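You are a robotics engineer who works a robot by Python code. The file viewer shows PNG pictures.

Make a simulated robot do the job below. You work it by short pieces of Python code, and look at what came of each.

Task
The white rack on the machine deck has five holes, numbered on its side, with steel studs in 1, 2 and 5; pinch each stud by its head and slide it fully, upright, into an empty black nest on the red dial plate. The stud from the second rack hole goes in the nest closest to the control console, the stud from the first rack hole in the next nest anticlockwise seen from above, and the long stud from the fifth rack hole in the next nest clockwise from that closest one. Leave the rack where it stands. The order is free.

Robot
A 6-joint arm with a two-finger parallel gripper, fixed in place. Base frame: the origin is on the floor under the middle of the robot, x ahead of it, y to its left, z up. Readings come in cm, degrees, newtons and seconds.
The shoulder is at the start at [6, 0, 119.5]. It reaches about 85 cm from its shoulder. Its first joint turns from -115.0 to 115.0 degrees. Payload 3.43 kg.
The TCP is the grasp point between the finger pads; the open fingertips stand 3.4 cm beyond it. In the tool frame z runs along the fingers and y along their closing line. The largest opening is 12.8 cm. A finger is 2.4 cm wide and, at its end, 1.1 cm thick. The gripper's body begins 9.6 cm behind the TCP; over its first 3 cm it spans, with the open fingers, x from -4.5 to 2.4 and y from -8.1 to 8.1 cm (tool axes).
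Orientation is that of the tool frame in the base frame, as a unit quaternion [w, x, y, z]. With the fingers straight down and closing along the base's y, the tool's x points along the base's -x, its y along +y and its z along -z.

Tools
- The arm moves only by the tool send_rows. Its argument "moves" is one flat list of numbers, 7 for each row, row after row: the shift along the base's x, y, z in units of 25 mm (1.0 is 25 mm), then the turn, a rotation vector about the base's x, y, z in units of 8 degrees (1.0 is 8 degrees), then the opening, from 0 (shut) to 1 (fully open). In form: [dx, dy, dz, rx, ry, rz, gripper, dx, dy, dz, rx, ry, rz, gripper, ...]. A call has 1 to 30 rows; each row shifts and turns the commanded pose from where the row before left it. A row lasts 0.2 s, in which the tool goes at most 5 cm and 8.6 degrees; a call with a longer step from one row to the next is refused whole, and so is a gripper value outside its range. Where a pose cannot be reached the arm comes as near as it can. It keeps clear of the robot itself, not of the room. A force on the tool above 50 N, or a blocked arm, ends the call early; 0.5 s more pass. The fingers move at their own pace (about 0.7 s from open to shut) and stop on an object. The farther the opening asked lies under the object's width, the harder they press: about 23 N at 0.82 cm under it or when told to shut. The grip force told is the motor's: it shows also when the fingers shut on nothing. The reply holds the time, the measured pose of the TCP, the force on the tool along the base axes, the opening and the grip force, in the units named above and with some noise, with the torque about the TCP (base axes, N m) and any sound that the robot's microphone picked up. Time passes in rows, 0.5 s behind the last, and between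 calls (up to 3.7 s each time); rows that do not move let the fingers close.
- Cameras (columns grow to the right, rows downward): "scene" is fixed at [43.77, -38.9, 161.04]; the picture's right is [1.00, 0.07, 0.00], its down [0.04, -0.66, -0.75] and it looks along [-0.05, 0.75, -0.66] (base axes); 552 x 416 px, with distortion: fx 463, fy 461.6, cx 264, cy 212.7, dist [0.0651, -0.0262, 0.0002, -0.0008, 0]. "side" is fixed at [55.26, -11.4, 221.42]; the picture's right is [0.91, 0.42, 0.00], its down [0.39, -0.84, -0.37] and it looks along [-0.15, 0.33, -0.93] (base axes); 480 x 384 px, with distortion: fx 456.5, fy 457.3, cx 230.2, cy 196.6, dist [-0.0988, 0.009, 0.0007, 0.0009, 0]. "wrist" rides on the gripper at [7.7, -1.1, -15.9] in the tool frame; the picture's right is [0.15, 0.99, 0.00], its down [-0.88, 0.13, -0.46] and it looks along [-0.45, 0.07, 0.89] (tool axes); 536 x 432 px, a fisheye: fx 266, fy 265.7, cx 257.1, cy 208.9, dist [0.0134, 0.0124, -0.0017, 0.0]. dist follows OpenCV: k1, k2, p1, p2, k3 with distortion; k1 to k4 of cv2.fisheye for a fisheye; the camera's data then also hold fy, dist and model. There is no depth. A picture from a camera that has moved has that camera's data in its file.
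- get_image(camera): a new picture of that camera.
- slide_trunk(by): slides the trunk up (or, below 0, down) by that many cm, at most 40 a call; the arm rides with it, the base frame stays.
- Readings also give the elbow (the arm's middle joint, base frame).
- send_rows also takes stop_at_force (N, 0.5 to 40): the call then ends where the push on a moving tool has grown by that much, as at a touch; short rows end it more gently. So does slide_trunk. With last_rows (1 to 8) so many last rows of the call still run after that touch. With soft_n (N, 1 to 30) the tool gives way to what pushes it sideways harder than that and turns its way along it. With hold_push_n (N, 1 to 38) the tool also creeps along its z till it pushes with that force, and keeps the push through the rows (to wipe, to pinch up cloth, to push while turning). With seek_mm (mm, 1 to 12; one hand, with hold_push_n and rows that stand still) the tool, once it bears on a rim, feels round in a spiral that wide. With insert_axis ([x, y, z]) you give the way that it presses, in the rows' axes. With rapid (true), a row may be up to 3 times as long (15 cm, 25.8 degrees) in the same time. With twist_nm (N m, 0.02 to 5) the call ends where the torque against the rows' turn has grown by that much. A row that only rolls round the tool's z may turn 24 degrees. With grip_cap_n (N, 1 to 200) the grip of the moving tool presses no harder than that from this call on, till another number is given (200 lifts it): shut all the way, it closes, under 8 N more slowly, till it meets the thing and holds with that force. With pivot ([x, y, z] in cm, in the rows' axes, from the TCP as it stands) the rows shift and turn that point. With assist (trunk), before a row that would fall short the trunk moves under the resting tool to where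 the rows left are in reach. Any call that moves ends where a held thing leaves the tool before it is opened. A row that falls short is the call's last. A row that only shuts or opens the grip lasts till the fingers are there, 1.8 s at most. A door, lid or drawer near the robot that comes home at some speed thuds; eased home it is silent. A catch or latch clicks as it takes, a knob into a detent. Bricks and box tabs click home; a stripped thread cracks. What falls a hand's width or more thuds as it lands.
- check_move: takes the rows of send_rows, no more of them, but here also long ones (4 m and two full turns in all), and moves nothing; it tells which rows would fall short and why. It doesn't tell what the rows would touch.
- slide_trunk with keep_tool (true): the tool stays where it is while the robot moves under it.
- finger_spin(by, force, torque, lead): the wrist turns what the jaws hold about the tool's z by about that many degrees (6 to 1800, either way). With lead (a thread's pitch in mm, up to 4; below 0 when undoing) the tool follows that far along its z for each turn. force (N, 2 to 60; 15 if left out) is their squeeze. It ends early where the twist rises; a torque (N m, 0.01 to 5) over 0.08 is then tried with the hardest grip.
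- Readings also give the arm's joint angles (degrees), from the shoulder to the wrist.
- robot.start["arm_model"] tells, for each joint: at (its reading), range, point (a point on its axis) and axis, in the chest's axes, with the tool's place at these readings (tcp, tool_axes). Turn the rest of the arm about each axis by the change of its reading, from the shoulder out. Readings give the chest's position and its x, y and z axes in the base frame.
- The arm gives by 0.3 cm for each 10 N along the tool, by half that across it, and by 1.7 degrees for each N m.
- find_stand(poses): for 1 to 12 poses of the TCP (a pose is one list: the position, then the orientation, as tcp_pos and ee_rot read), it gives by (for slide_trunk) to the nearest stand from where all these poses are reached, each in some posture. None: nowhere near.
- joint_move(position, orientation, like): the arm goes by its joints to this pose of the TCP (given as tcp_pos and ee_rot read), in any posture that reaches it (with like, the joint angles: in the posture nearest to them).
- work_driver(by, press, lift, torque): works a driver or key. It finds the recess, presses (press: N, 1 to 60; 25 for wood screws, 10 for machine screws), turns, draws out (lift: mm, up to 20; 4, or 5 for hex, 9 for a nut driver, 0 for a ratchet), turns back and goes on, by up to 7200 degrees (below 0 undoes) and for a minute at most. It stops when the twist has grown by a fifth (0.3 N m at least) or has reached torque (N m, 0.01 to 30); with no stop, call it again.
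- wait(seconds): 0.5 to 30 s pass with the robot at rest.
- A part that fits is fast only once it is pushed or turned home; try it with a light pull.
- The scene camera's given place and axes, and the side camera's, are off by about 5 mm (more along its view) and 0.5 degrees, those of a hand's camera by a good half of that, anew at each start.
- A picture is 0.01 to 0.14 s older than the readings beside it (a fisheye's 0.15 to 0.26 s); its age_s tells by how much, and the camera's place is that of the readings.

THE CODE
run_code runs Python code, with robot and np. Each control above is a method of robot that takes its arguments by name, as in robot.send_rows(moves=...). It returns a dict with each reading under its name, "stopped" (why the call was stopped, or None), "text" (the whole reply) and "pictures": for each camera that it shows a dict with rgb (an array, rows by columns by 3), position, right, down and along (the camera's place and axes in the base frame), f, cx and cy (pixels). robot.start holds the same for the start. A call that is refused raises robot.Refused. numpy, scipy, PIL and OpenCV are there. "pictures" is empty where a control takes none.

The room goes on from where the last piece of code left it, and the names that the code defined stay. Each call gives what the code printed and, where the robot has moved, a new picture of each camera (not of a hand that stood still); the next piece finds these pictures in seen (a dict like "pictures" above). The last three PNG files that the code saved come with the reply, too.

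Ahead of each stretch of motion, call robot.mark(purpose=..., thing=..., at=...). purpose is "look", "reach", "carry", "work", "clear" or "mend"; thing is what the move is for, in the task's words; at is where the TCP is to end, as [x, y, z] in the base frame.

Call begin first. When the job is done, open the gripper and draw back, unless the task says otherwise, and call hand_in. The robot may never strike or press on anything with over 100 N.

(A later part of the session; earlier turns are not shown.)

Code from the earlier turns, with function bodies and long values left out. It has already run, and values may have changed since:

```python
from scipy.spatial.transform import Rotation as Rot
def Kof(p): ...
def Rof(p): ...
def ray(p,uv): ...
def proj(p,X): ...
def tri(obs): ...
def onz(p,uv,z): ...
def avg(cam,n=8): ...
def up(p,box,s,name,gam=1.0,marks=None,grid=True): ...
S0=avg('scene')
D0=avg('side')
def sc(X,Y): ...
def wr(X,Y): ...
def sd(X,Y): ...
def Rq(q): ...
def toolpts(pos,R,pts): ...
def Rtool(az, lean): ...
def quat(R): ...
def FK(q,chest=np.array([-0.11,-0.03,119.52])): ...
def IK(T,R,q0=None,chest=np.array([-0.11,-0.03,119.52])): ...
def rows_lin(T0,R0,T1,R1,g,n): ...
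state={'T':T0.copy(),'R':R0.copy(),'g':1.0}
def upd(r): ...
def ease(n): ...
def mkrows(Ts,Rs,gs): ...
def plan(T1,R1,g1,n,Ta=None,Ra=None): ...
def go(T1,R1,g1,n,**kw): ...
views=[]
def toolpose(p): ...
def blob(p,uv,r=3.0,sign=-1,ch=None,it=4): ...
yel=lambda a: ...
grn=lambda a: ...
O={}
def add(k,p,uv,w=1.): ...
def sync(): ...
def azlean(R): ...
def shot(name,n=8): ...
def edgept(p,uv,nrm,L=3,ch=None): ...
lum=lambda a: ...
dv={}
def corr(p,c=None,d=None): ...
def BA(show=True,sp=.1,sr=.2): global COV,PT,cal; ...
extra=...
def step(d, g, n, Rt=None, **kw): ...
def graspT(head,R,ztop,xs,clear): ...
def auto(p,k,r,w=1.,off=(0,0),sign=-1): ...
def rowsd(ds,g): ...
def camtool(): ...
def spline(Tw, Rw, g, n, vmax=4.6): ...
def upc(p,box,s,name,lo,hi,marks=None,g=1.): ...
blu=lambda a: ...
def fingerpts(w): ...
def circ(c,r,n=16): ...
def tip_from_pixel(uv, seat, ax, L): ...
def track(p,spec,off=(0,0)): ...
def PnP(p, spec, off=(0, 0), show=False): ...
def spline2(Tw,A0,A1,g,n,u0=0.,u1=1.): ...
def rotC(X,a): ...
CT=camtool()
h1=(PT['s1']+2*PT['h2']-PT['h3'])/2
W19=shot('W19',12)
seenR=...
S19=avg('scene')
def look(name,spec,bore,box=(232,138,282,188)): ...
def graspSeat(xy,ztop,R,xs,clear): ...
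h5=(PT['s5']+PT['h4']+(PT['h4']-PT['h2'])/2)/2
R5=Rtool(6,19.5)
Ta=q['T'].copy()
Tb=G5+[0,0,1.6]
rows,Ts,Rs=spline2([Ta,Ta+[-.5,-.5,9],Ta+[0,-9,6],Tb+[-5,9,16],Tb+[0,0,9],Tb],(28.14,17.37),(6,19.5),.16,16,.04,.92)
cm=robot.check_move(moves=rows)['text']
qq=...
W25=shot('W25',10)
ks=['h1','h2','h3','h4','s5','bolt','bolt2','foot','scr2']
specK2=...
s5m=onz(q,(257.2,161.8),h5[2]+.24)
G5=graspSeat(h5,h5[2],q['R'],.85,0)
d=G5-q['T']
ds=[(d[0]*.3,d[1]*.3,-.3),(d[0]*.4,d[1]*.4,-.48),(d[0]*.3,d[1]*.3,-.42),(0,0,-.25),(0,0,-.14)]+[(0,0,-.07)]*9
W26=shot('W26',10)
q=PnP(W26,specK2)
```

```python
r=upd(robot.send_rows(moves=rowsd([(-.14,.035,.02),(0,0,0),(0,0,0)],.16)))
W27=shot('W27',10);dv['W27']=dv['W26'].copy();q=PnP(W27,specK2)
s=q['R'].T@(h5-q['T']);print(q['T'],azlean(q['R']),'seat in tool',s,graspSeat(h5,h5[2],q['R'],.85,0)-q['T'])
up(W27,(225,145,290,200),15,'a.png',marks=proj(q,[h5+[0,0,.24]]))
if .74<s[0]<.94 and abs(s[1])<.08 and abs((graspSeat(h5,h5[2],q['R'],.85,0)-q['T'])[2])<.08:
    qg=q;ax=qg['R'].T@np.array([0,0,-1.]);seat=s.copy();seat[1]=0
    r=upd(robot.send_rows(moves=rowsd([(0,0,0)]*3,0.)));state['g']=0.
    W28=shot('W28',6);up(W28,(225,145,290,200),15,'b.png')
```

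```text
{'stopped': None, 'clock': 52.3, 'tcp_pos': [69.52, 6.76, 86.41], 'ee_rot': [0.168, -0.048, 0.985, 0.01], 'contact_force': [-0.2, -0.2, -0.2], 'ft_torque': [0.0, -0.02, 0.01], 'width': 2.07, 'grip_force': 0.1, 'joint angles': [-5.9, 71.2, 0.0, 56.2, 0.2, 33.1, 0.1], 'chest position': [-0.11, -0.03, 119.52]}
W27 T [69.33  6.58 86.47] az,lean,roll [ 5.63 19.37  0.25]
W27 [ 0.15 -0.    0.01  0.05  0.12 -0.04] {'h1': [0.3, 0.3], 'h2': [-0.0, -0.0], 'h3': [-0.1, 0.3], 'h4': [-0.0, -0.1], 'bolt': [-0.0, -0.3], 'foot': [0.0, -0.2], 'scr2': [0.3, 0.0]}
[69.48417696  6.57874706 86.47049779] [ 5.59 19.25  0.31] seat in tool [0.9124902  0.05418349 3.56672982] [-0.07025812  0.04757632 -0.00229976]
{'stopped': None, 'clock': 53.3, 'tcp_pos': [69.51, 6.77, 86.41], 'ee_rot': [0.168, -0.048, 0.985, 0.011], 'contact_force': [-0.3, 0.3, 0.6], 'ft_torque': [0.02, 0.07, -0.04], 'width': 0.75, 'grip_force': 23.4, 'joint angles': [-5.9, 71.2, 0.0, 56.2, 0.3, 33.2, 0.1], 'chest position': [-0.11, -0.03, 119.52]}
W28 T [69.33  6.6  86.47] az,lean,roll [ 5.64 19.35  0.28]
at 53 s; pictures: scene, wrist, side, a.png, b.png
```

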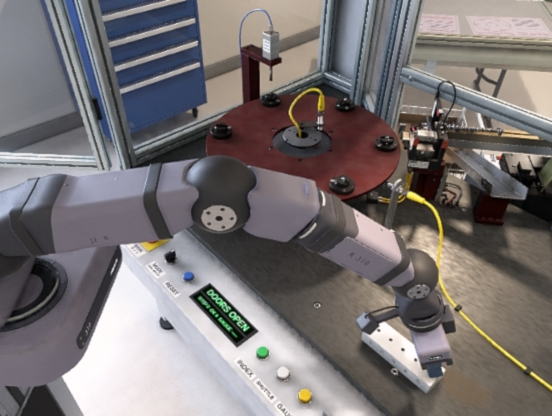

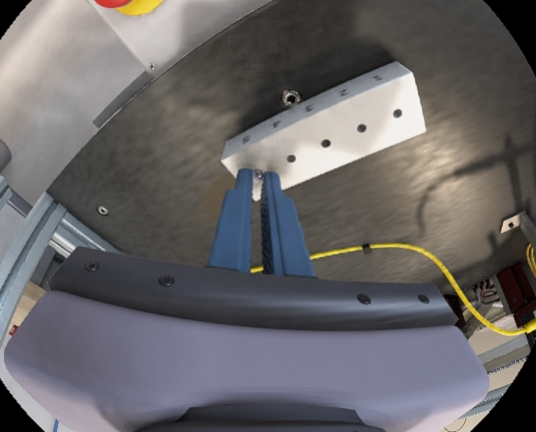

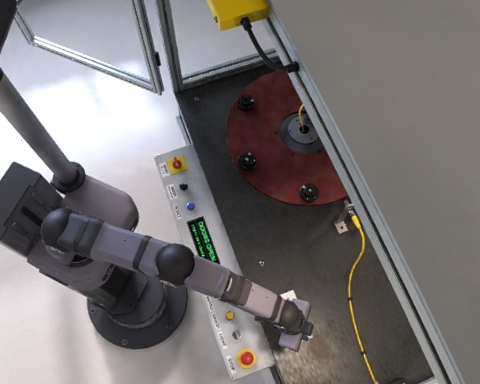

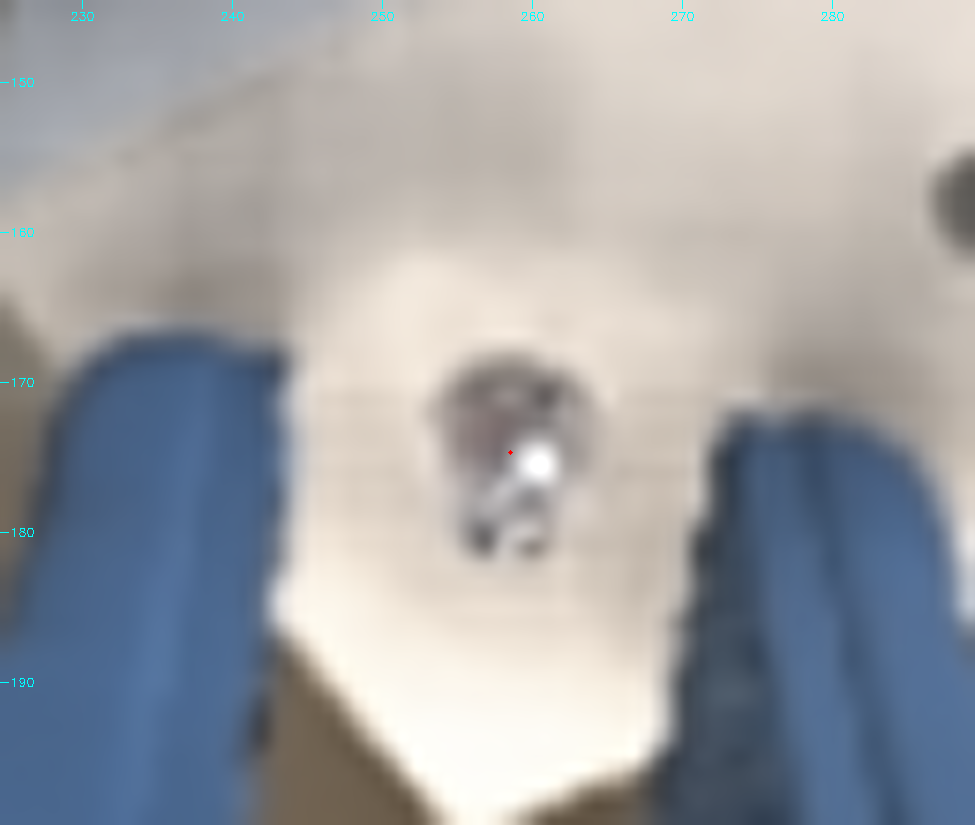

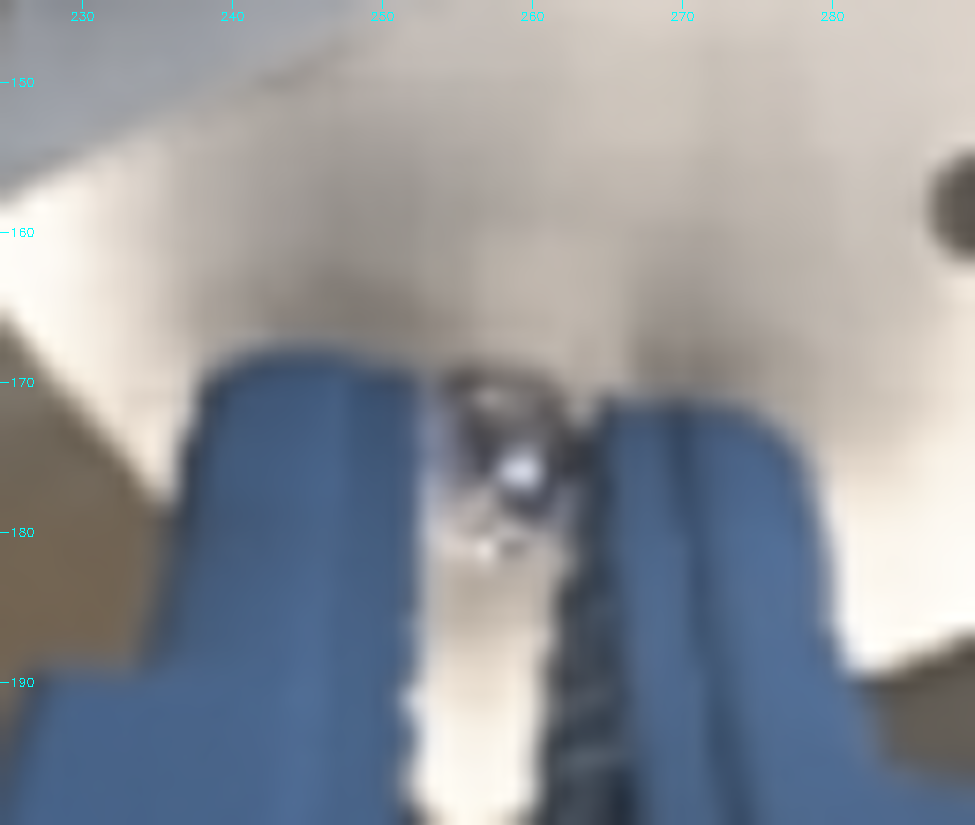

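```python
robot.mark(purpose='carry',thing='long stud from the fifth rack hole to the next nest clockwise',at=[24.8,63.8,100.9])
ds=[(0,0,z) for z in(.15,.35,.55,.75,.8,.7,.5,.2)]
r=upd(robot.send_rows(moves=rowsd(ds+[(0,0,0)]*2,0.)))
W29=shot('W29',12);print('FK',FK(state['r']['joint angles'])[0].round(2))
dv['W29']=dv['W27'].copy();q=PnP(W29,specK2);print(q['T'],azlean(q['R']))
Ls=(-.5,0,1.55,2,2.5)
print(seat,ax,proj(CT,[seat+ax*L for L in Ls]).round(1))
up(W29,(238,132,280,188),18,'a.png',marks=proj(CT,[seat+ax*L for L in Ls]))
```

```text
{'stopped': None, 'clock': 55.4, 'tcp_pos': [69.34, 6.66, 90.51], 'ee_rot': [0.168, -0.048, 0.985, 0.01], 'contact_force': [-0.7, 0.5, -0.2], 'ft_torque': [-0.02, 0.01, 0.03], 'width': 0.75, 'grip_force': 22.5, 'joint angles': [-5.9, 65.6, 0.0, 59.0, 0.2, 35.9, 0.2], 'chest position': [-0.11, -0.03, 119.52]}
W29 T [69.39  6.71 90.62] az,lean,roll [ 5.67 19.39  0.31]
FK [69.35  6.58 90.62]
W29 [ 0.01 -0.13 -0.05  0.04  0.04 -0.04] {'h1': [0.2, 0.2], 'h2': [-0.0, -0.1], 'h3': [-0.1, 0.1], 'h4': [0.0, 0.0], 'bolt': [-0.1, -0.2], 'foot': [-0.0, -0.0], 'scr2': [0.3, 0.0]}
[69.40510167  6.58626131 90.57070095] [ 5.63 19.36  0.35]
[0.9124902  0.         3.56672982] [ 0.3297589  -0.00539942  0.94404974] [[257.7 176.7]
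 [258.  172.6]
 [258.7 160.9]
 [258.9 157.7]
 [259.1 154.3]]
at 55 s; pictures: scene, wrist, side, a.png
```

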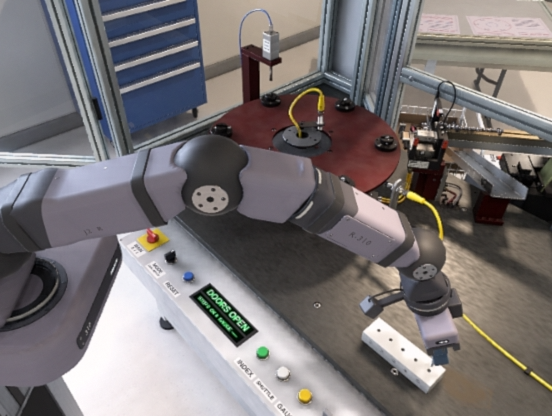

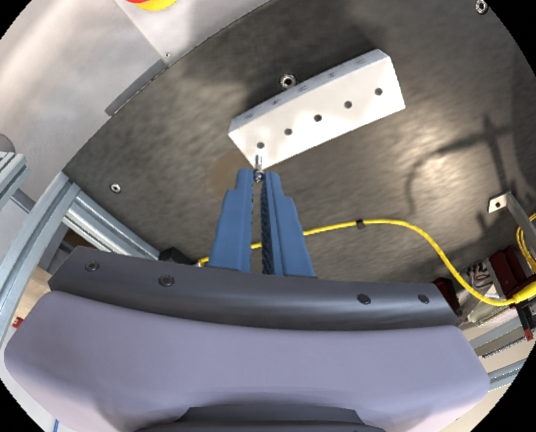

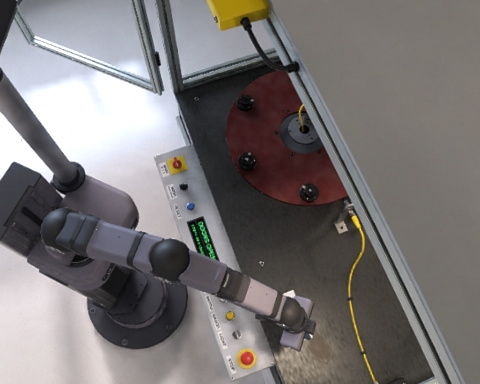

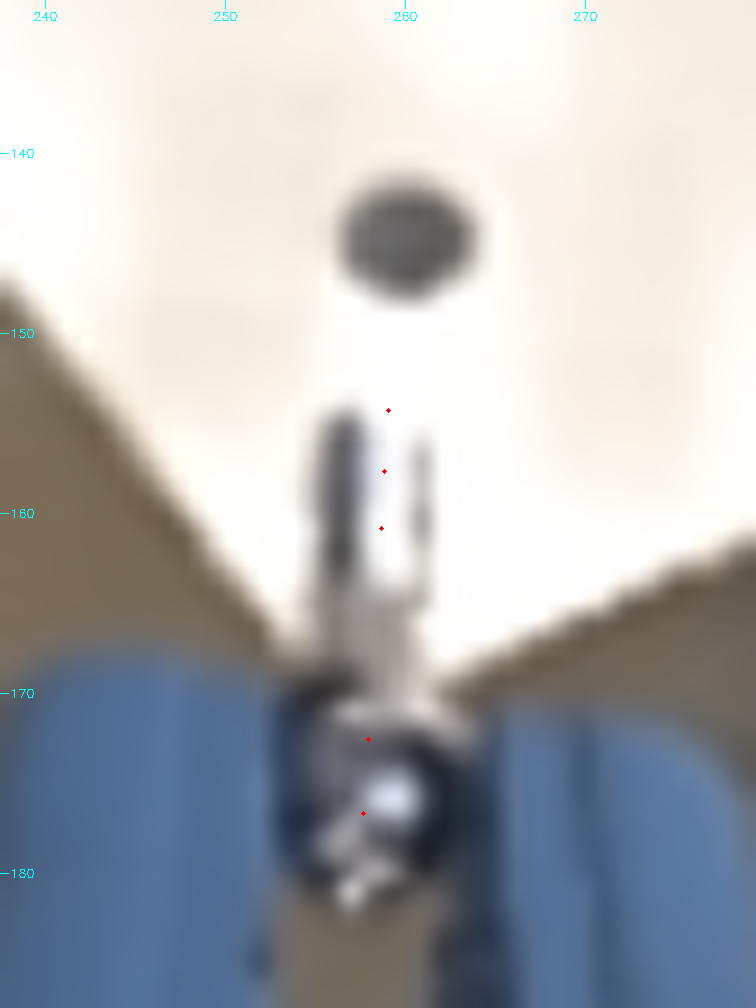

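```python
print('h5',onz(q,blob(W29,(260.2,144.8),5),h5[2]),h5)
for k in('nM','dA','dB','sc1','five'): PT['L'+k]=rotC(PT[k],-60)
PT['nL']=PT['LnM'].copy();print(PT['nL'])
LL=2.2
tipT=tip_from_pixel((258.2,156.3),seat,ax,LL);print(tipT,seat+ax*LL)
RL=Rtool(84,19.25);TL=PT['nL']+[0,0,2.5]-RL@tipT
Ta=q['T'].copy()
rows,Ts,Rs=spline2([Ta,Ta+[-2,1,14],np.array([54,32,112]),TL+[6,-14,4.5],TL+[.3,-1.5,2.5],TL],(5.63,19.3),(84,19.25),0.,22)
cm=robot.check_move(moves=rows)['text']
print(TL,np.abs(np.array(rows).reshape(-1,7)).max(0),np.linalg.norm(np.array(rows).reshape(-1,7)[:,:3],axis=1).max()*2.5,cm)
qq=state['r']['joint angles']
for T,R in zip(Ts,Rs): qq,e=IK(T,R,qq);print(T.round(1),qq.round(0),round(e,2))
```

```text
h5 [69.78404877  6.70188169 82.80271823] [69.79019788  6.68305454 82.80271823]
[24.78708456 64.19985244 97.02326617]
[ 1.63148652 -0.07423808  5.64554371] [ 1.63795977 -0.01187873  5.64363925]
[ 24.67969802  63.88835654 105.39104784] [1.22994890e+00 1.46214322e+00 8.78164683e-01 3.04309233e-04
 3.05396679e-04 5.88805409e-01 0.00000000e+00] 4.799951837618288 every row is in reach
[69.4  6.6 90.6] [-6. 66.  0. 58. -0. 36.  1.] 0.0
[69.1  6.8 92.1] [-6. 63.  0. 60.  1. 37. -2.] 0.0
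[68.6  7.5 94.1] [-6. 60.  0. 63.  2. 38. -4.] 0.0
[67.6  8.7 96.3] [-7. 56.  0. 66.  2. 38. -6.] 0.0
[66.3 10.5 98.5] [-9. 52.  0. 70.  3. 39. -8.] 0.0
[ 64.5  12.9 100.5] [-11.  47.   0.  74.   4.  39. -10.] 0.0
[ 62.5  15.7 102.3] [-14.  43.   0.  78.   4.  40. -11.] 0.0
[ 60.1  18.8 103.9] [-18.  39.   0.  82.   4.  40. -12.] 0.0
[ 57.5  22.1 105.3] [-22.  36.   0.  85.   5.  40. -12.] 0.0
[ 54.7  25.7 106.4] [-26.  33.   0.  88.   5.  40. -12.] 0.0
[ 51.8  29.3 107.3] [-31.  31.   0.  89.   4.  41. -12.] 0.0
[ 48.7  32.9 108. ] [-36.  30.   0.  90.   4.  41. -11.] 0.0
[ 45.7  36.6 108.5] [-41.  29.   0.  89.   4.  42. -11.] 0.0
[ 42.6  40.2 108.8] [-46.  30.   0.  88.   4.  43. -10.] 0.0
[ 39.6  43.7 108.9] [-51.  31.   0.  86.   4.  44. -10.] 0.0
[ 36.7  47.1 108.9] [-56.  33.   0.  82.   3.  46.  -9.] 0.0
[ 34.   50.3 108.7] [-60.  36.   0.  78.   3.  47.  -9.] 0.0
[ 31.6  53.4 108.5] [-63.  40.   0.  72.   3.  49. -10.] 0.0
[ 29.4  56.2 108.1] [-66.  44.   0.  66.   4.  51. -10.] 0.0
[ 27.6  58.7 107.6] [-69.  48.   0.  59.   4.  54. -11.] 0.0
[ 26.1  60.9 107. ] [-70.  53.   0.  51.   4.  57. -12.] 0.0
[ 25.1  62.7 106.3] [-72.  58.   0.  43.   4.  60. -12.] 0.0
[ 24.7  63.9 105.4] [-72.  63.   0.  35.   4.  63. -13.] 0.0
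at 55 s; pictures: scene, wrist, side
```

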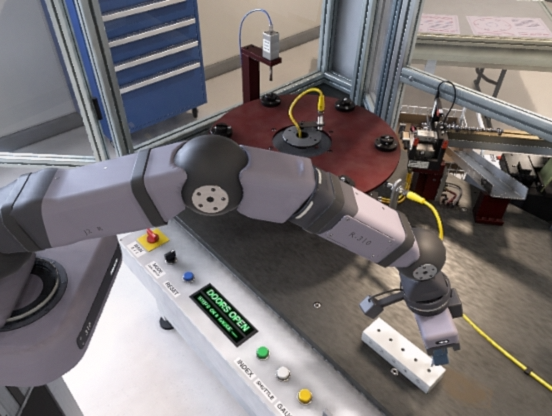

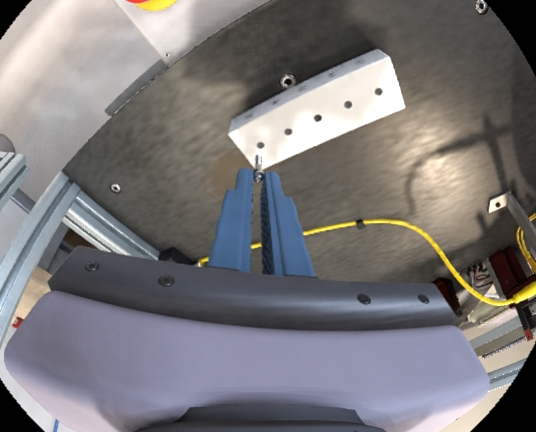

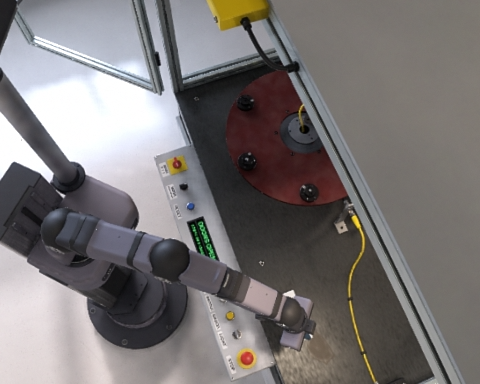

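```python
robot.mark(purpose='carry',thing='long stud from the fifth rack hole to the next nest clockwise',at=[float(v) for v in TL-[0,0,4.5]])
r=upd(robot.send_rows(moves=rows+rowsd([(0,0,0)]*2,0.)))
W30=shot('W30',12);print('FK',FK(state['r']['joint angles'])[0].round(2),TL)
up(W30,(220,100,300,190),11,'a.png',gam=.5,marks=proj(corr(W30),[PT[k] for k in('nL','LdA','LdB','Lsc1','Lfive')]))
ks=['hubA','hubB','hubC','hubD','hubE','hubF','hubG','grn','yel','blu','bolt2','foot','dA','dB','nM','sc1','five','RdA','RdB','nR']
up(W30,(0,0,536,300),2,'b.png',gam=.7,marks=proj(corr(W30),[PT[k] for k in ks]))
print({k:proj(corr(W30),PT[k])[0].round(1).tolist() for k in ks})
```

```text
{'stopped': None, 'clock': 60.3, 'tcp_pos': [24.61, 64.01, 105.23], 'ee_rot': [0.125, -0.66, 0.732, 0.115], 'contact_force': [0.1, 0.3, -0.3], 'ft_torque': [0.02, 0.02, 0.01], 'width': 0.75, 'grip_force': 23.0, 'joint angles': [-72.1, 63.2, 0.0, 35.0, 4.7, 62.8, -13.4], 'chest position': [-0.12, -0.05, 119.52]}
W30 T [ 24.73  64.15 105.29] az,lean,roll [84.14 19.44  0.19]
FK [ 24.67  64.06 105.28] [ 24.67969802  63.88835654 105.39104784]
{'hubA': [120.9, 75.3], 'hubB': [50.1, 42.7], 'hubC': [16.4, 92.6], 'hubD': [36.6, 112.0], 'hubE': [83.6, 101.4], 'hubF': [92.3, 140.3], 'hubG': [137.0, 150.8], 'grn': [167.8, -241.5], 'yel': [113.3, -259.4], 'blu': [312.3, -149.3], 'bolt2': [78.6, -175.0], 'foot': [-6.9, -7.3], 'dA': [164.0, -102.4], 'dB': [116.2, -63.6], 'nM': [135.7, -83.5], 'sc1': [168.2, -75.9], 'five': [144.9, -52.7], 'RdA': [-41.4, -38.0], 'RdB': [-33.4, 0.3], 'nR': [-42.6, -17.9]}
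at 60 s; pictures: scene, wrist, side, a.png, b.png
```

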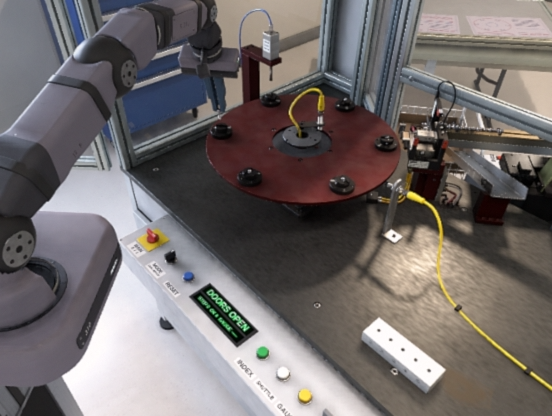

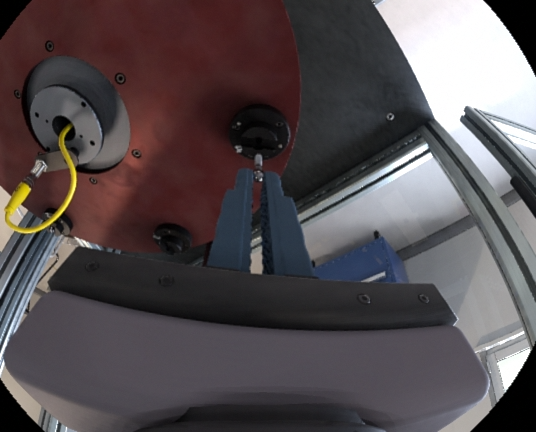

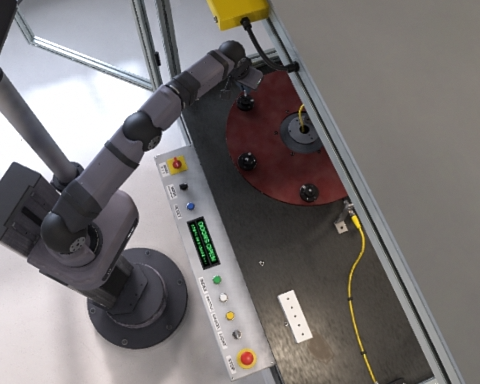

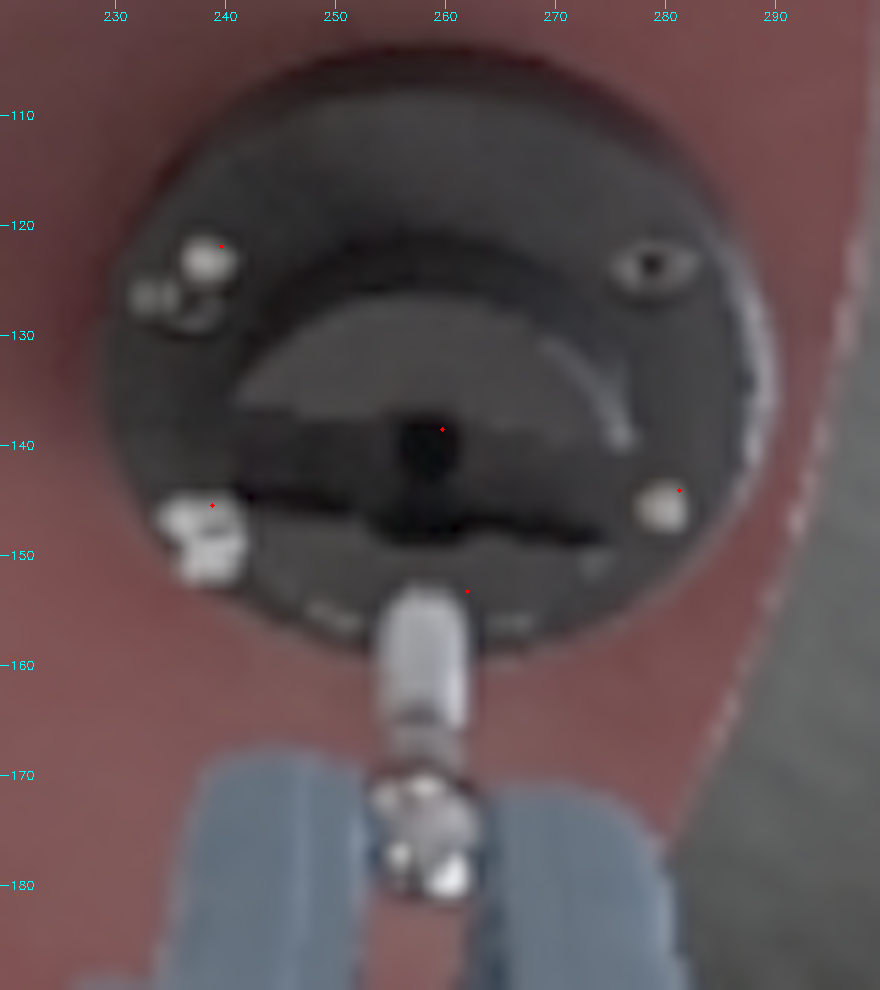

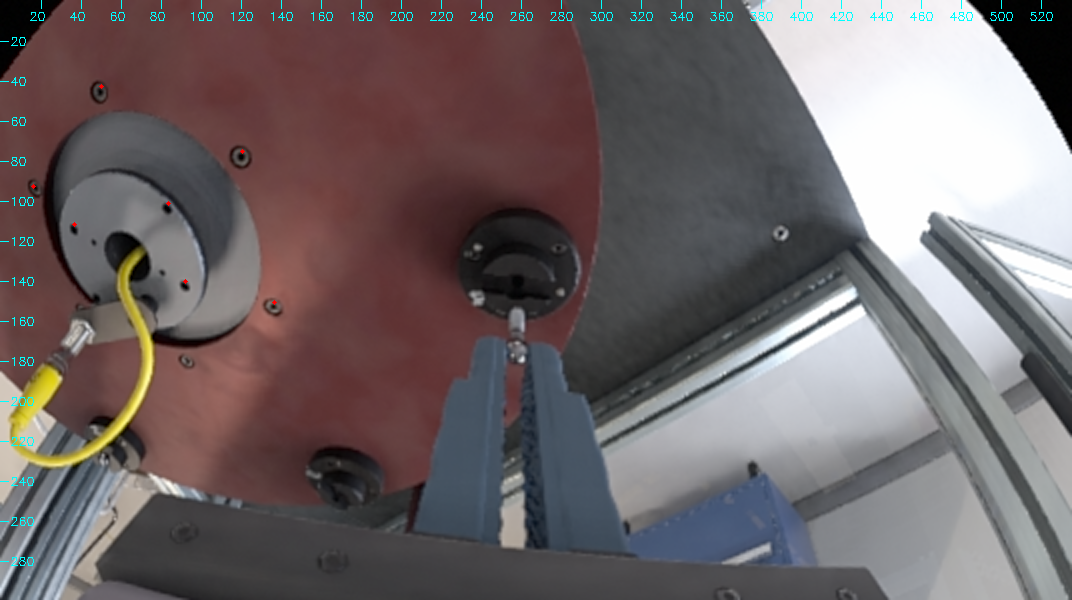

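```python
add('bolt3',S0,blob(S0,(155.5,169),2.2,1),.5);add('bolt3',D0,(195.7,98.4),.5);add('bolt3',W30,blob(W30,(390.2,116),2),1)
for k,r_,w in(('hubA',2.6,1),('hubB',2.3,.7),('hubD',3,1),('hubE',2.6,.8),('hubF',3,1),('hubG',2.2,1)): auto(W30,k,r_,w,off=(-.9,2))
seenL={'LdB':blob(W30,(238.3,123.2),3.2,1),'LdA':blob(W30,(279.8,145.7),3.3,1),'Lsc2':blob(W30,(278.8,123.5),2),'nL':(258.4,140.2)}
print(seenL)
# keep the fit light: only the views that matter now
keep={'W0','W1','W4','W5','W8','W9','W10','W12','W15','W19','W20','W22','W25','W30'}
allviews=list(views);views[:]=[p for p in views if p['name'] in keep]
Oall={k:dict(v) for k,v in O.items()}
for k in list(O):
    O[k]={n:v for n,v in O[k].items() if n in keep or n in('S0','D0')}
for k,uv in seenR.items(): add(k,W19,uv,.8)
add('nR',D0,blob(D0,(309.3,190.8),2),.7)
PTold=dict(PT)
sym=[('nM','nR',60),('dA','RdA',60),('sc1','Rsc1',60)]
def symres(c,X):
    C=(X['hubD']+X['hubF'])/2;out=[]
    for a,b,ang in sym: out+=list((C+Rot.from_euler('z',ang,degrees=True).apply(X[a]-C)-X[b])/.06)
    q_=None
    return np.array(out)
extra[:]=extra[:2]+[symres]
# L features enter through M's, turned by -60 degrees
for k in('LdA','LdB','nL'):
    add(k,W30,seenL[k],1. if k!='nL' else .6)
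    W30b=None
for k,src in(('LdA','dA'),('LdB','dB'),('nL','nM')):
    add(k,D0,tuple(proj(corr(D0),PTold[k])[0]),.02);sym.append((src,k,-60))
BA(show=['nM','nR','nL','LdA','LdB','hubA','hubB','hubD','hubE','hubF','hubG','bolt3','h3'],sp=.12)
CT=camtool();q=corr(W30)
PT['Lsc2']=onz(q,seenL['Lsc2'],PT['sc1'][2])
tipT=tip_from_pixel((258.1,155.8),seat,ax,2.27);print(tipT,seat+ax*2.27)
tipW=q['T']+q['R']@tipT;print('tool',q['T'],azlean(q['R']),'bore-tip',PT['nL']-tipW,'axis',q['R']@ax)
S30=avg('scene',12);S30['name']='S30'
up(S30,(203,98,240,144),22,'b.png',gam=.55,marks=proj(corr(S0),np.vstack([toolpts(q['T'],q['R'],fingerpts(.76)),circ(tipW,.26,8),circ(PT['nL'],.3,8)])))
up(S30,(325,168,359,196),28,'c.png',gam=.55,marks=proj(corr(S0),[PT['nR'],PT['nR']+[0,0,.55]]))
```

```text
hubA [120.   77.3] (120.17, 77.93)
hubB [49.2 44.7] (49.67, 45.54)
hubD [ 35.7 114. ] (36.47, 114.42)
hubE [ 82.7 103.4] (83.13, 104.01)
hubF [ 91.4 142.3] (91.89, 142.65)
hubG [136.1 152.8] (136.26, 152.89)
{'LdB': (238.26, 123.22), 'LdA': (280.07, 145.76), 'Lsc2': (278.67, 123.57), 'nL': (258.4, 140.2)}
W0 [ 0.02 -0.02  0.04  0.08 -0.11  0.04]
W1 [-0.11 -0.04  0.05 -0.06  0.16 -0.12]
W4 [-0.04  0.04 -0.12  0.01 -0.01  0.01]
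W5 [-0.03  0.05 -0.05 -0.01 -0.05 -0.04]
W8 [ 0.02  0.09  0.04  0.11 -0.06  0.11]
W9 [ 0.02 -0.05  0.04  0.05 -0.04  0.03]
W10 [ 0.01  0.07 -0.04 -0.02  0.01  0.09]
W12 [ 0.13 -0.06 -0.06 -0.1  -0.02  0.13]
W15 [ 0.13  0.02  0.08  0.01 -0.03  0.02]
W19 [-0.02  0.19 -0.12 -0.33  0.26 -0.32]
W20 [-0.09  0.01  0.06  0.13 -0.04 -0.06]
W22 [-0.09 -0.09  0.02  0.11  0.03  0.04]
W25 [ 0.1  -0.02 -0.02  0.01 -0.02  0.02]
W30 [-0.   -0.13  0.04 -0.07  0.07 -0.13]
cal [-0.    0.1   0.03 -0.1  -0.08 -0.35 -0.6   0.22 -0.26  0.38  0.15 -0.24
 -0.11  0.06 -0.63  0.23  0.17 -0.16] sd [0.03 0.05 0.07 0.1  0.09 0.1 ] cost 53.1 567
h3 [65.72 10.59 82.85] [0.08 0.05 0.1 ] {'W0': [0.1, -0.0], 'W1': [0.1, -0.2], 'W15': [-0.1, -0.1], 'W19': [-0.1, 0.0], 'W20': [0.0, 0.1], 'W22': [0.1, 0.1], 'W25': [-0.0, 0.1], 'S0': [-0.1, -0.0], 'D0': [-0.1, 0.0]}
nM [33.99 45.2  97.1 ] [0.05 0.05 0.1 ] {'W0': [0.1, 0.1], 'W8': [-0.1, -0.1], 'D0': [0.1, 0.1]}
hubA [38.09 58.47 95.06] [0.06 0.06 0.1 ] {'W0': [-0.6, -0.2], 'W8': [0.1, -0.0], 'W9': [-0.0, 0.0], 'W10': [0.0, -0.0], 'W12': [-0.1, -0.0], 'W19': [-0.0, 0.1], 'W20': [0.1, 0.0], 'W22': [-0.0, 0.0], 'W30': [-0.0, -0.0], 'D0': [-0.4, 0.4]}
hubB [45.57 53.81 95.03] [0.06 0.05 0.09] {'W0': [-0.5, -0.5], 'W8': [0.1, 0.0], 'W9': [0.0, -0.1], 'W10': [-0.1, 0.0], 'W12': [-0.1, 0.0], 'W19': [0.0, 0.2], 'W20': [-0.0, 0.1], 'W22': [0.1, -0.2], 'W30': [-0.0, -0.1], 'S0': [0.3, 0.4], 'D0': [-0.0, -0.3]}
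hubD [49.15 60.51 96.64] [0.07 0.07 0.09] {'W0': [-0.0, 0.0], 'W8': [-0.0, -0.0], 'W9': [-0.1, 0.0], 'W10': [0.1, -0.1], 'W12': [0.0, -0.0], 'W19': [-0.0, -0.1], 'W20': [-0.0, 0.1], 'W22': [0.0, 0.0], 'W30': [-0.0, -0.0], 'S0': [-0.1, 0.0], 'D0': [-0.2, 0.1]}
hubE [42.06 60.12 96.64] [0.06 0.06 0.09] {'W0': [-0.0, 0.1], 'W8': [0.0, 0.1], 'W9': [0.2, -0.2], 'W10': [0.0, 0.1], 'W12': [-0.1, 0.1], 'W19': [0.0, -0.1], 'W20': [0.0, -0.1], 'W22': [-0.1, 0.0], 'W30': [-0.0, 0.0], 'D0': [-0.1, -0.1]}
hubF [42.62 64.68 96.65] [0.07 0.07 0.1 ] {'W0': [-0.0, 0.1], 'W8': [-0.0, -0.1], 'W9': [-0.0, 0.0], 'W10': [-0.0, 0.0], 'W12': [0.0, -0.0], 'W19': [-0.1, 0.0], 'W20': [0.1, 0.0], 'W22': [0.0, 0.0], 'W30': [-0.0, -0.1], 'S0': [-0.1, -0.1], 'D0': [0.0, -0.2]}
hubG [38.38 67.21 95.14] [0.07 0.08 0.11] {'W0': [0.2, -0.1], 'W8': [0.1, 0.0], 'W9': [-0.0, 0.1], 'W10': [-0.0, 0.0], 'W12': [0.1, -0.0], 'W19': [0.1, -0.3], 'W20': [-0.2, -0.4], 'W22': [0.0, 0.0], 'W30': [0.1, 0.1], 'D0': [-0.2, 0.0]}
bolt3 [ 4.12 67.8  80.06] [0.16 0.17 0.28] {'W30': [0.0, -0.0], 'S0': [0.0, 0.1], 'D0': [0.2, -0.0]}
nR [55.02 43.6  97.11] [0.07 0.06 0.11] {'W19': [0.0, -0.0], 'D0': [-0.0, -0.1]}
LdA [22.81 65.15 96.34] [0.07 0.09 0.1 ] {'W30': [-0.0, -0.0], 'D0': [-0.0, -0.0]}
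LdB [26.76 62.93 96.33] [0.07 0.08 0.11] {'W30': [0.0, 0.0], 'D0': [-0.0, 0.2]}
nL [24.87 64.19 97.1 ] [0.07 0.09 0.11] {'W30': [-0.0, 0.0], 'D0': [-0.0, 0.0]}
[ 1.66929872 -0.07724109  5.70646728] [ 1.66104289 -0.01225669  5.70972273]
tool [ 24.72809533  64.01743486 105.33043757] [84.01 19.36  0.25] bore-tip [ 0.06154949 -0.13440138 -2.29657824] axis [ 0.00119635  0.0017062  -0.99999783]
at 60 s; pictures: b.png, c.png
```

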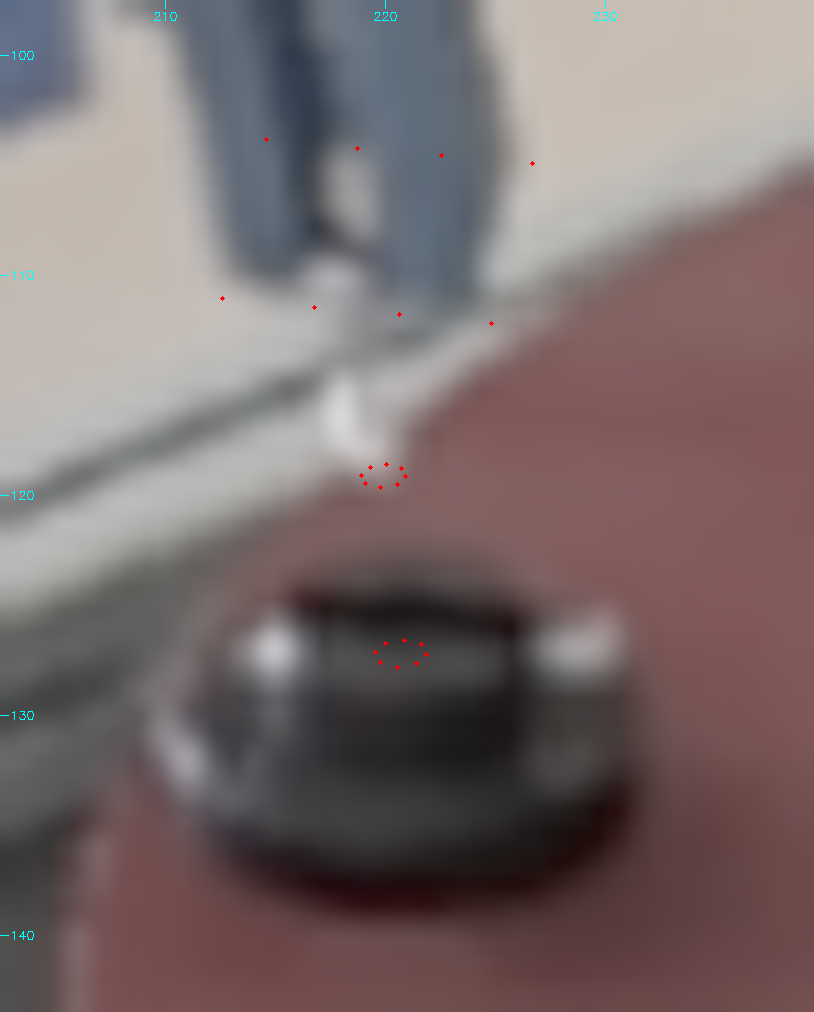

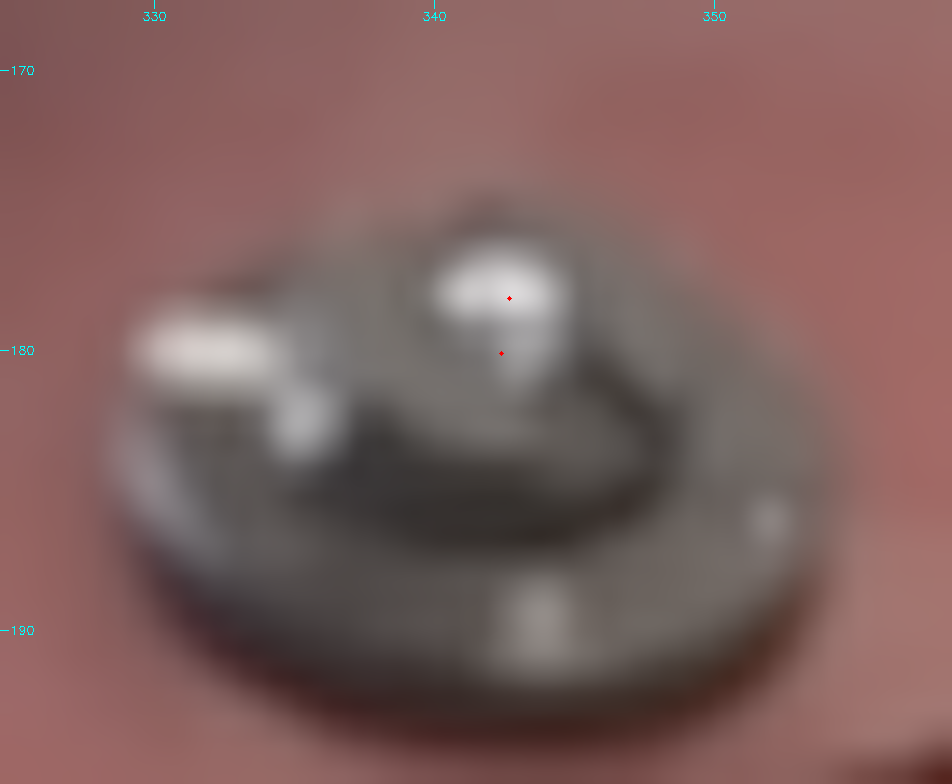

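```python
specL={'hubA':(2.6,1,-1,None),'hubB':(2.3,.7,-1,None),'hubD':(3,1,-1,None),'hubE':(2.6,.8,-1,None),'hubF':(3,1,-1,None),'hubG':(2.2,1,-1,None),'bolt3':(2,1,-1,None),'LdA':(3.6,1,1,None),'LdB':(3.4,.8,1,None),'Lsc2':(2.1,1,-1,None)}
e=PT['nL']-tipW
d=np.array([e[0]*.6,e[1]*.8,e[2]+.55]);print(d)
r=upd(robot.send_rows(moves=rowsd([d*v for v in np.diff(ease(5))]+[(0,0,0)]*2,0.),stop_at_force=3))
W31,q,e=look('W31',specL,'nL',box=(232,130,282,185))
```

```text
[ 0.0369297  -0.1075211  -1.74657824]
{'stopped': None, 'clock': 62.1, 'tcp_pos': [24.9, 63.76, 103.54], 'ee_rot': [0.125, -0.659, 0.733, 0.115], 'contact_force': [-1.0, -1.1, -0.4], 'ft_torque': [-0.03, 0.0, -0.03], 'width': 0.75, 'grip_force': 22.8, 'joint angles': [-72.0, 62.5, 0.0, 39.6, 4.9, 59.0, -13.8], 'chest position': [-0.11, -0.03, 119.52]}
W31 T [ 24.76  63.78 103.62] az,lean,roll [84.1 19.5  0.2]
FK [ 24.69  63.75 103.53]
W31 [-0.06  0.03  0.06  0.   -0.    0.04] {'hubA': [0.0, -0.0], 'hubB': [0.2, -0.3], 'hubD': [0.0, 0.0], 'hubE': [-0.1, 0.0], 'hubF': [-0.0, -0.0], 'hubG': [-0.0, 0.3], 'bolt3': [0.0, -0.2], 'LdA': [-0.3, 0.2], 'LdB': [0.4, -0.0], 'Lsc2': [-0.0, -0.1]}
tool [ 24.69  63.8  103.68] [84.13 19.51  0.2 ] bore-tip [ 0.091  0.066 -0.648] moved [-0.036 -0.215 -1.65 ]
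at 62 s; pictures: scene, wrist, side, a.png
```

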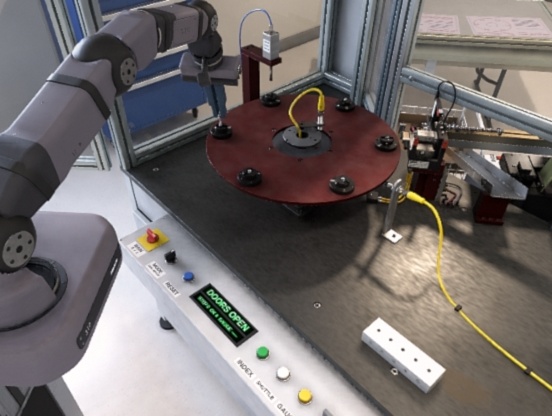

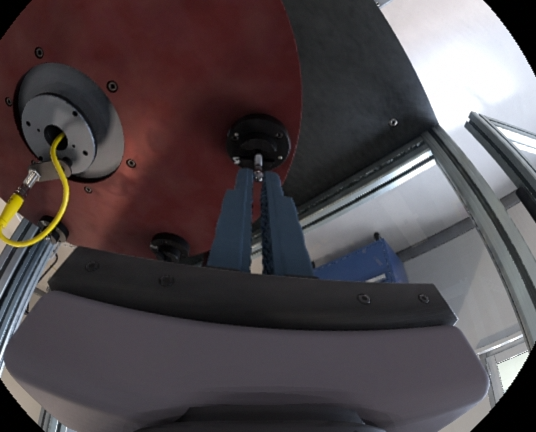

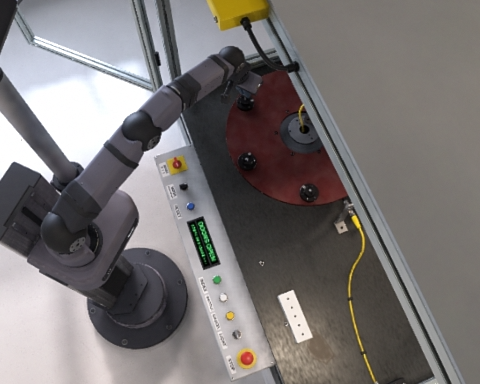

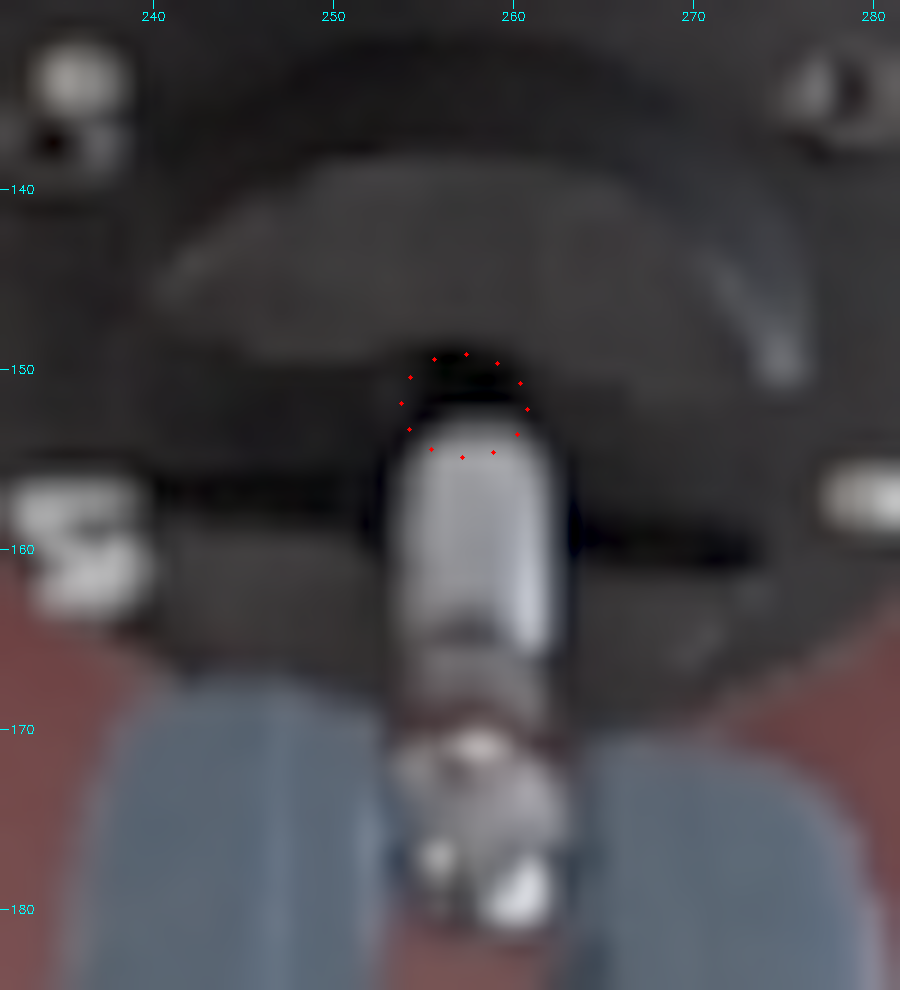

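```python
d=np.array([e[0]*.7,e[1]*.6,-.45])
r=upd(robot.send_rows(moves=rowsd([d*.35,d*.4,d*.25]+[(0,0,0)]*2,0.),stop_at_force=3))
W32,q,e=look('W32',specL,'nL',box=(232,130,282,185))
```

```text
{'stopped': None, 'clock': 63.3, 'tcp_pos': [24.91, 63.86, 103.1], 'ee_rot': [0.125, -0.659, 0.733, 0.115], 'contact_force': [-0.6, 0.2, -0.4], 'ft_torque': [0.03, 0.02, -0.05], 'width': 0.75, 'grip_force': 22.8, 'joint angles': [-72.0, 62.9, 0.0, 39.6, 4.9, 58.6, -13.8], 'chest position': [-0.11, -0.03, 119.52]}
W32 T [ 24.79  63.76 103.33] az,lean,roll [84.04 19.4   0.23]
FK [ 24.71  63.8  103.13]
W32 [-0.09  0.09 -0.06  0.08 -0.    0.06] {'hubA': [0.3, 0.1], 'hubB': [0.2, -0.1], 'hubD': [-0.0, -0.0], 'hubE': [0.0, 0.1], 'hubF': [-0.1, -0.1], 'hubG': [-0.2, 0.4], 'bolt3': [0.0, -0.2], 'LdA': [-0.1, 0.3], 'LdB': [0.1, -0.1], 'Lsc2': [0.0, -0.2]}
tool [ 24.71  63.85 103.27] [84.1  19.47  0.23] bore-tip [ 0.081  0.017 -0.238] moved [ 0.014  0.052 -0.41 ]
at 63 s; pictures: scene, wrist, side, a.png
```

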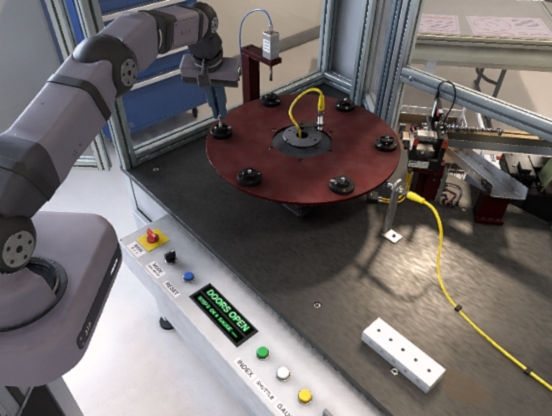

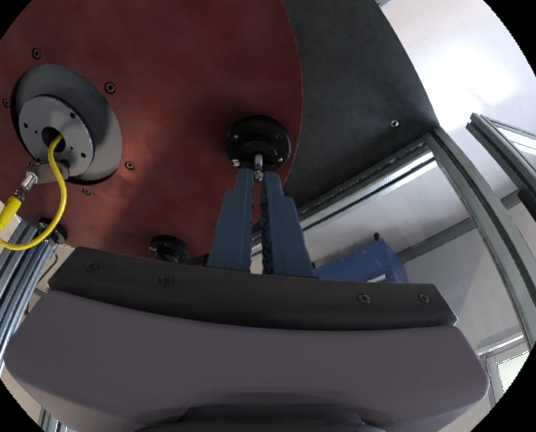

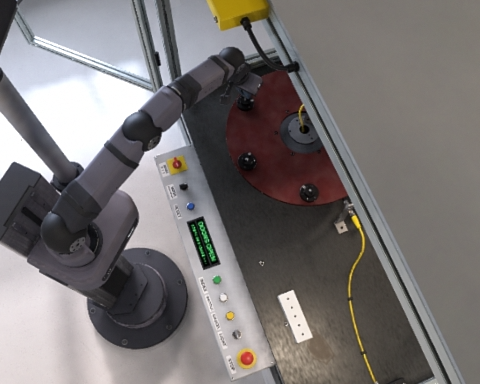

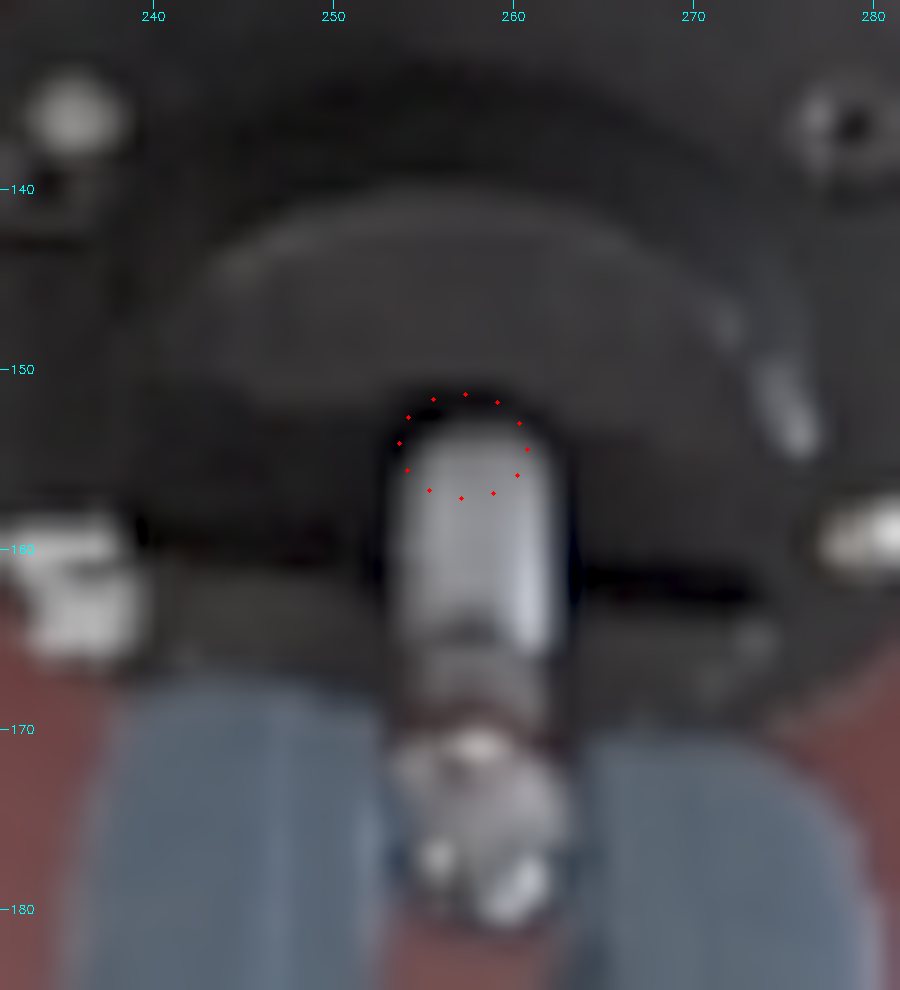

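```python
d=np.array([.07,0.,-.1])
r=upd(robot.send_rows(moves=rowsd([d]+[(0,0,0)]*2,0.),stop_at_force=3))
W33,q,e=look('W33',specL,'nL',box=(232,130,282,185))
import shutil;shutil.copy('a.png','b.png')
if np.hypot(e[0],e[1])<.055:
    ds=[(e[0]*.5,e[1]*.5,-.06)]+[(0,0,-.08)]*4+[(0,0,-.17)]*9+[(0,0,-.08)]*9
    print(np.sum(ds,0))
    r=upd(robot.send_rows(moves=rowsd(ds,0.),stop_at_force=4))
    W34,q,e=look('W34',specL,'nL',box=(232,138,282,188))
```

```text
{'stopped': None, 'clock': 64.1, 'tcp_pos': [24.79, 63.89, 103.09], 'ee_rot': [0.125, -0.659, 0.733, 0.115], 'contact_force': [1.0, -0.4, 0.0], 'ft_torque': [0.01, -0.01, -0.02], 'width': 0.75, 'grip_force': 23.1, 'joint angles': [-72.0, 62.9, 0.0, 39.7, 4.9, 58.5, -13.9], 'chest position': [-0.11, -0.03, 119.52]}
W33 T [ 24.83  63.8  103.17] az,lean,roll [84.03 19.39  0.22]
FK [ 24.71  63.79 103.07]
W33 [-0.14  0.05  0.02 -0.01  0.    0.07] {'hubA': [0.0, -0.1], 'hubB': [0.2, -0.1], 'hubD': [0.0, -0.1], 'hubE': [-0.0, 0.1], 'hubF': [0.0, 0.1], 'hubG': [-0.2, 0.2], 'bolt3': [0.1, -0.2], 'LdA': [-0.5, 0.1], 'LdB': [0.3, -0.2], 'Lsc2': [0.1, 0.1]}
tool [ 24.69  63.85 103.19] [84.1  19.38  0.22] bore-tip [ 0.097  0.027 -0.152] moved [-0.017  0.    -0.086]
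at 64 s; pictures: scene, wrist, side, a.png, b.png
```

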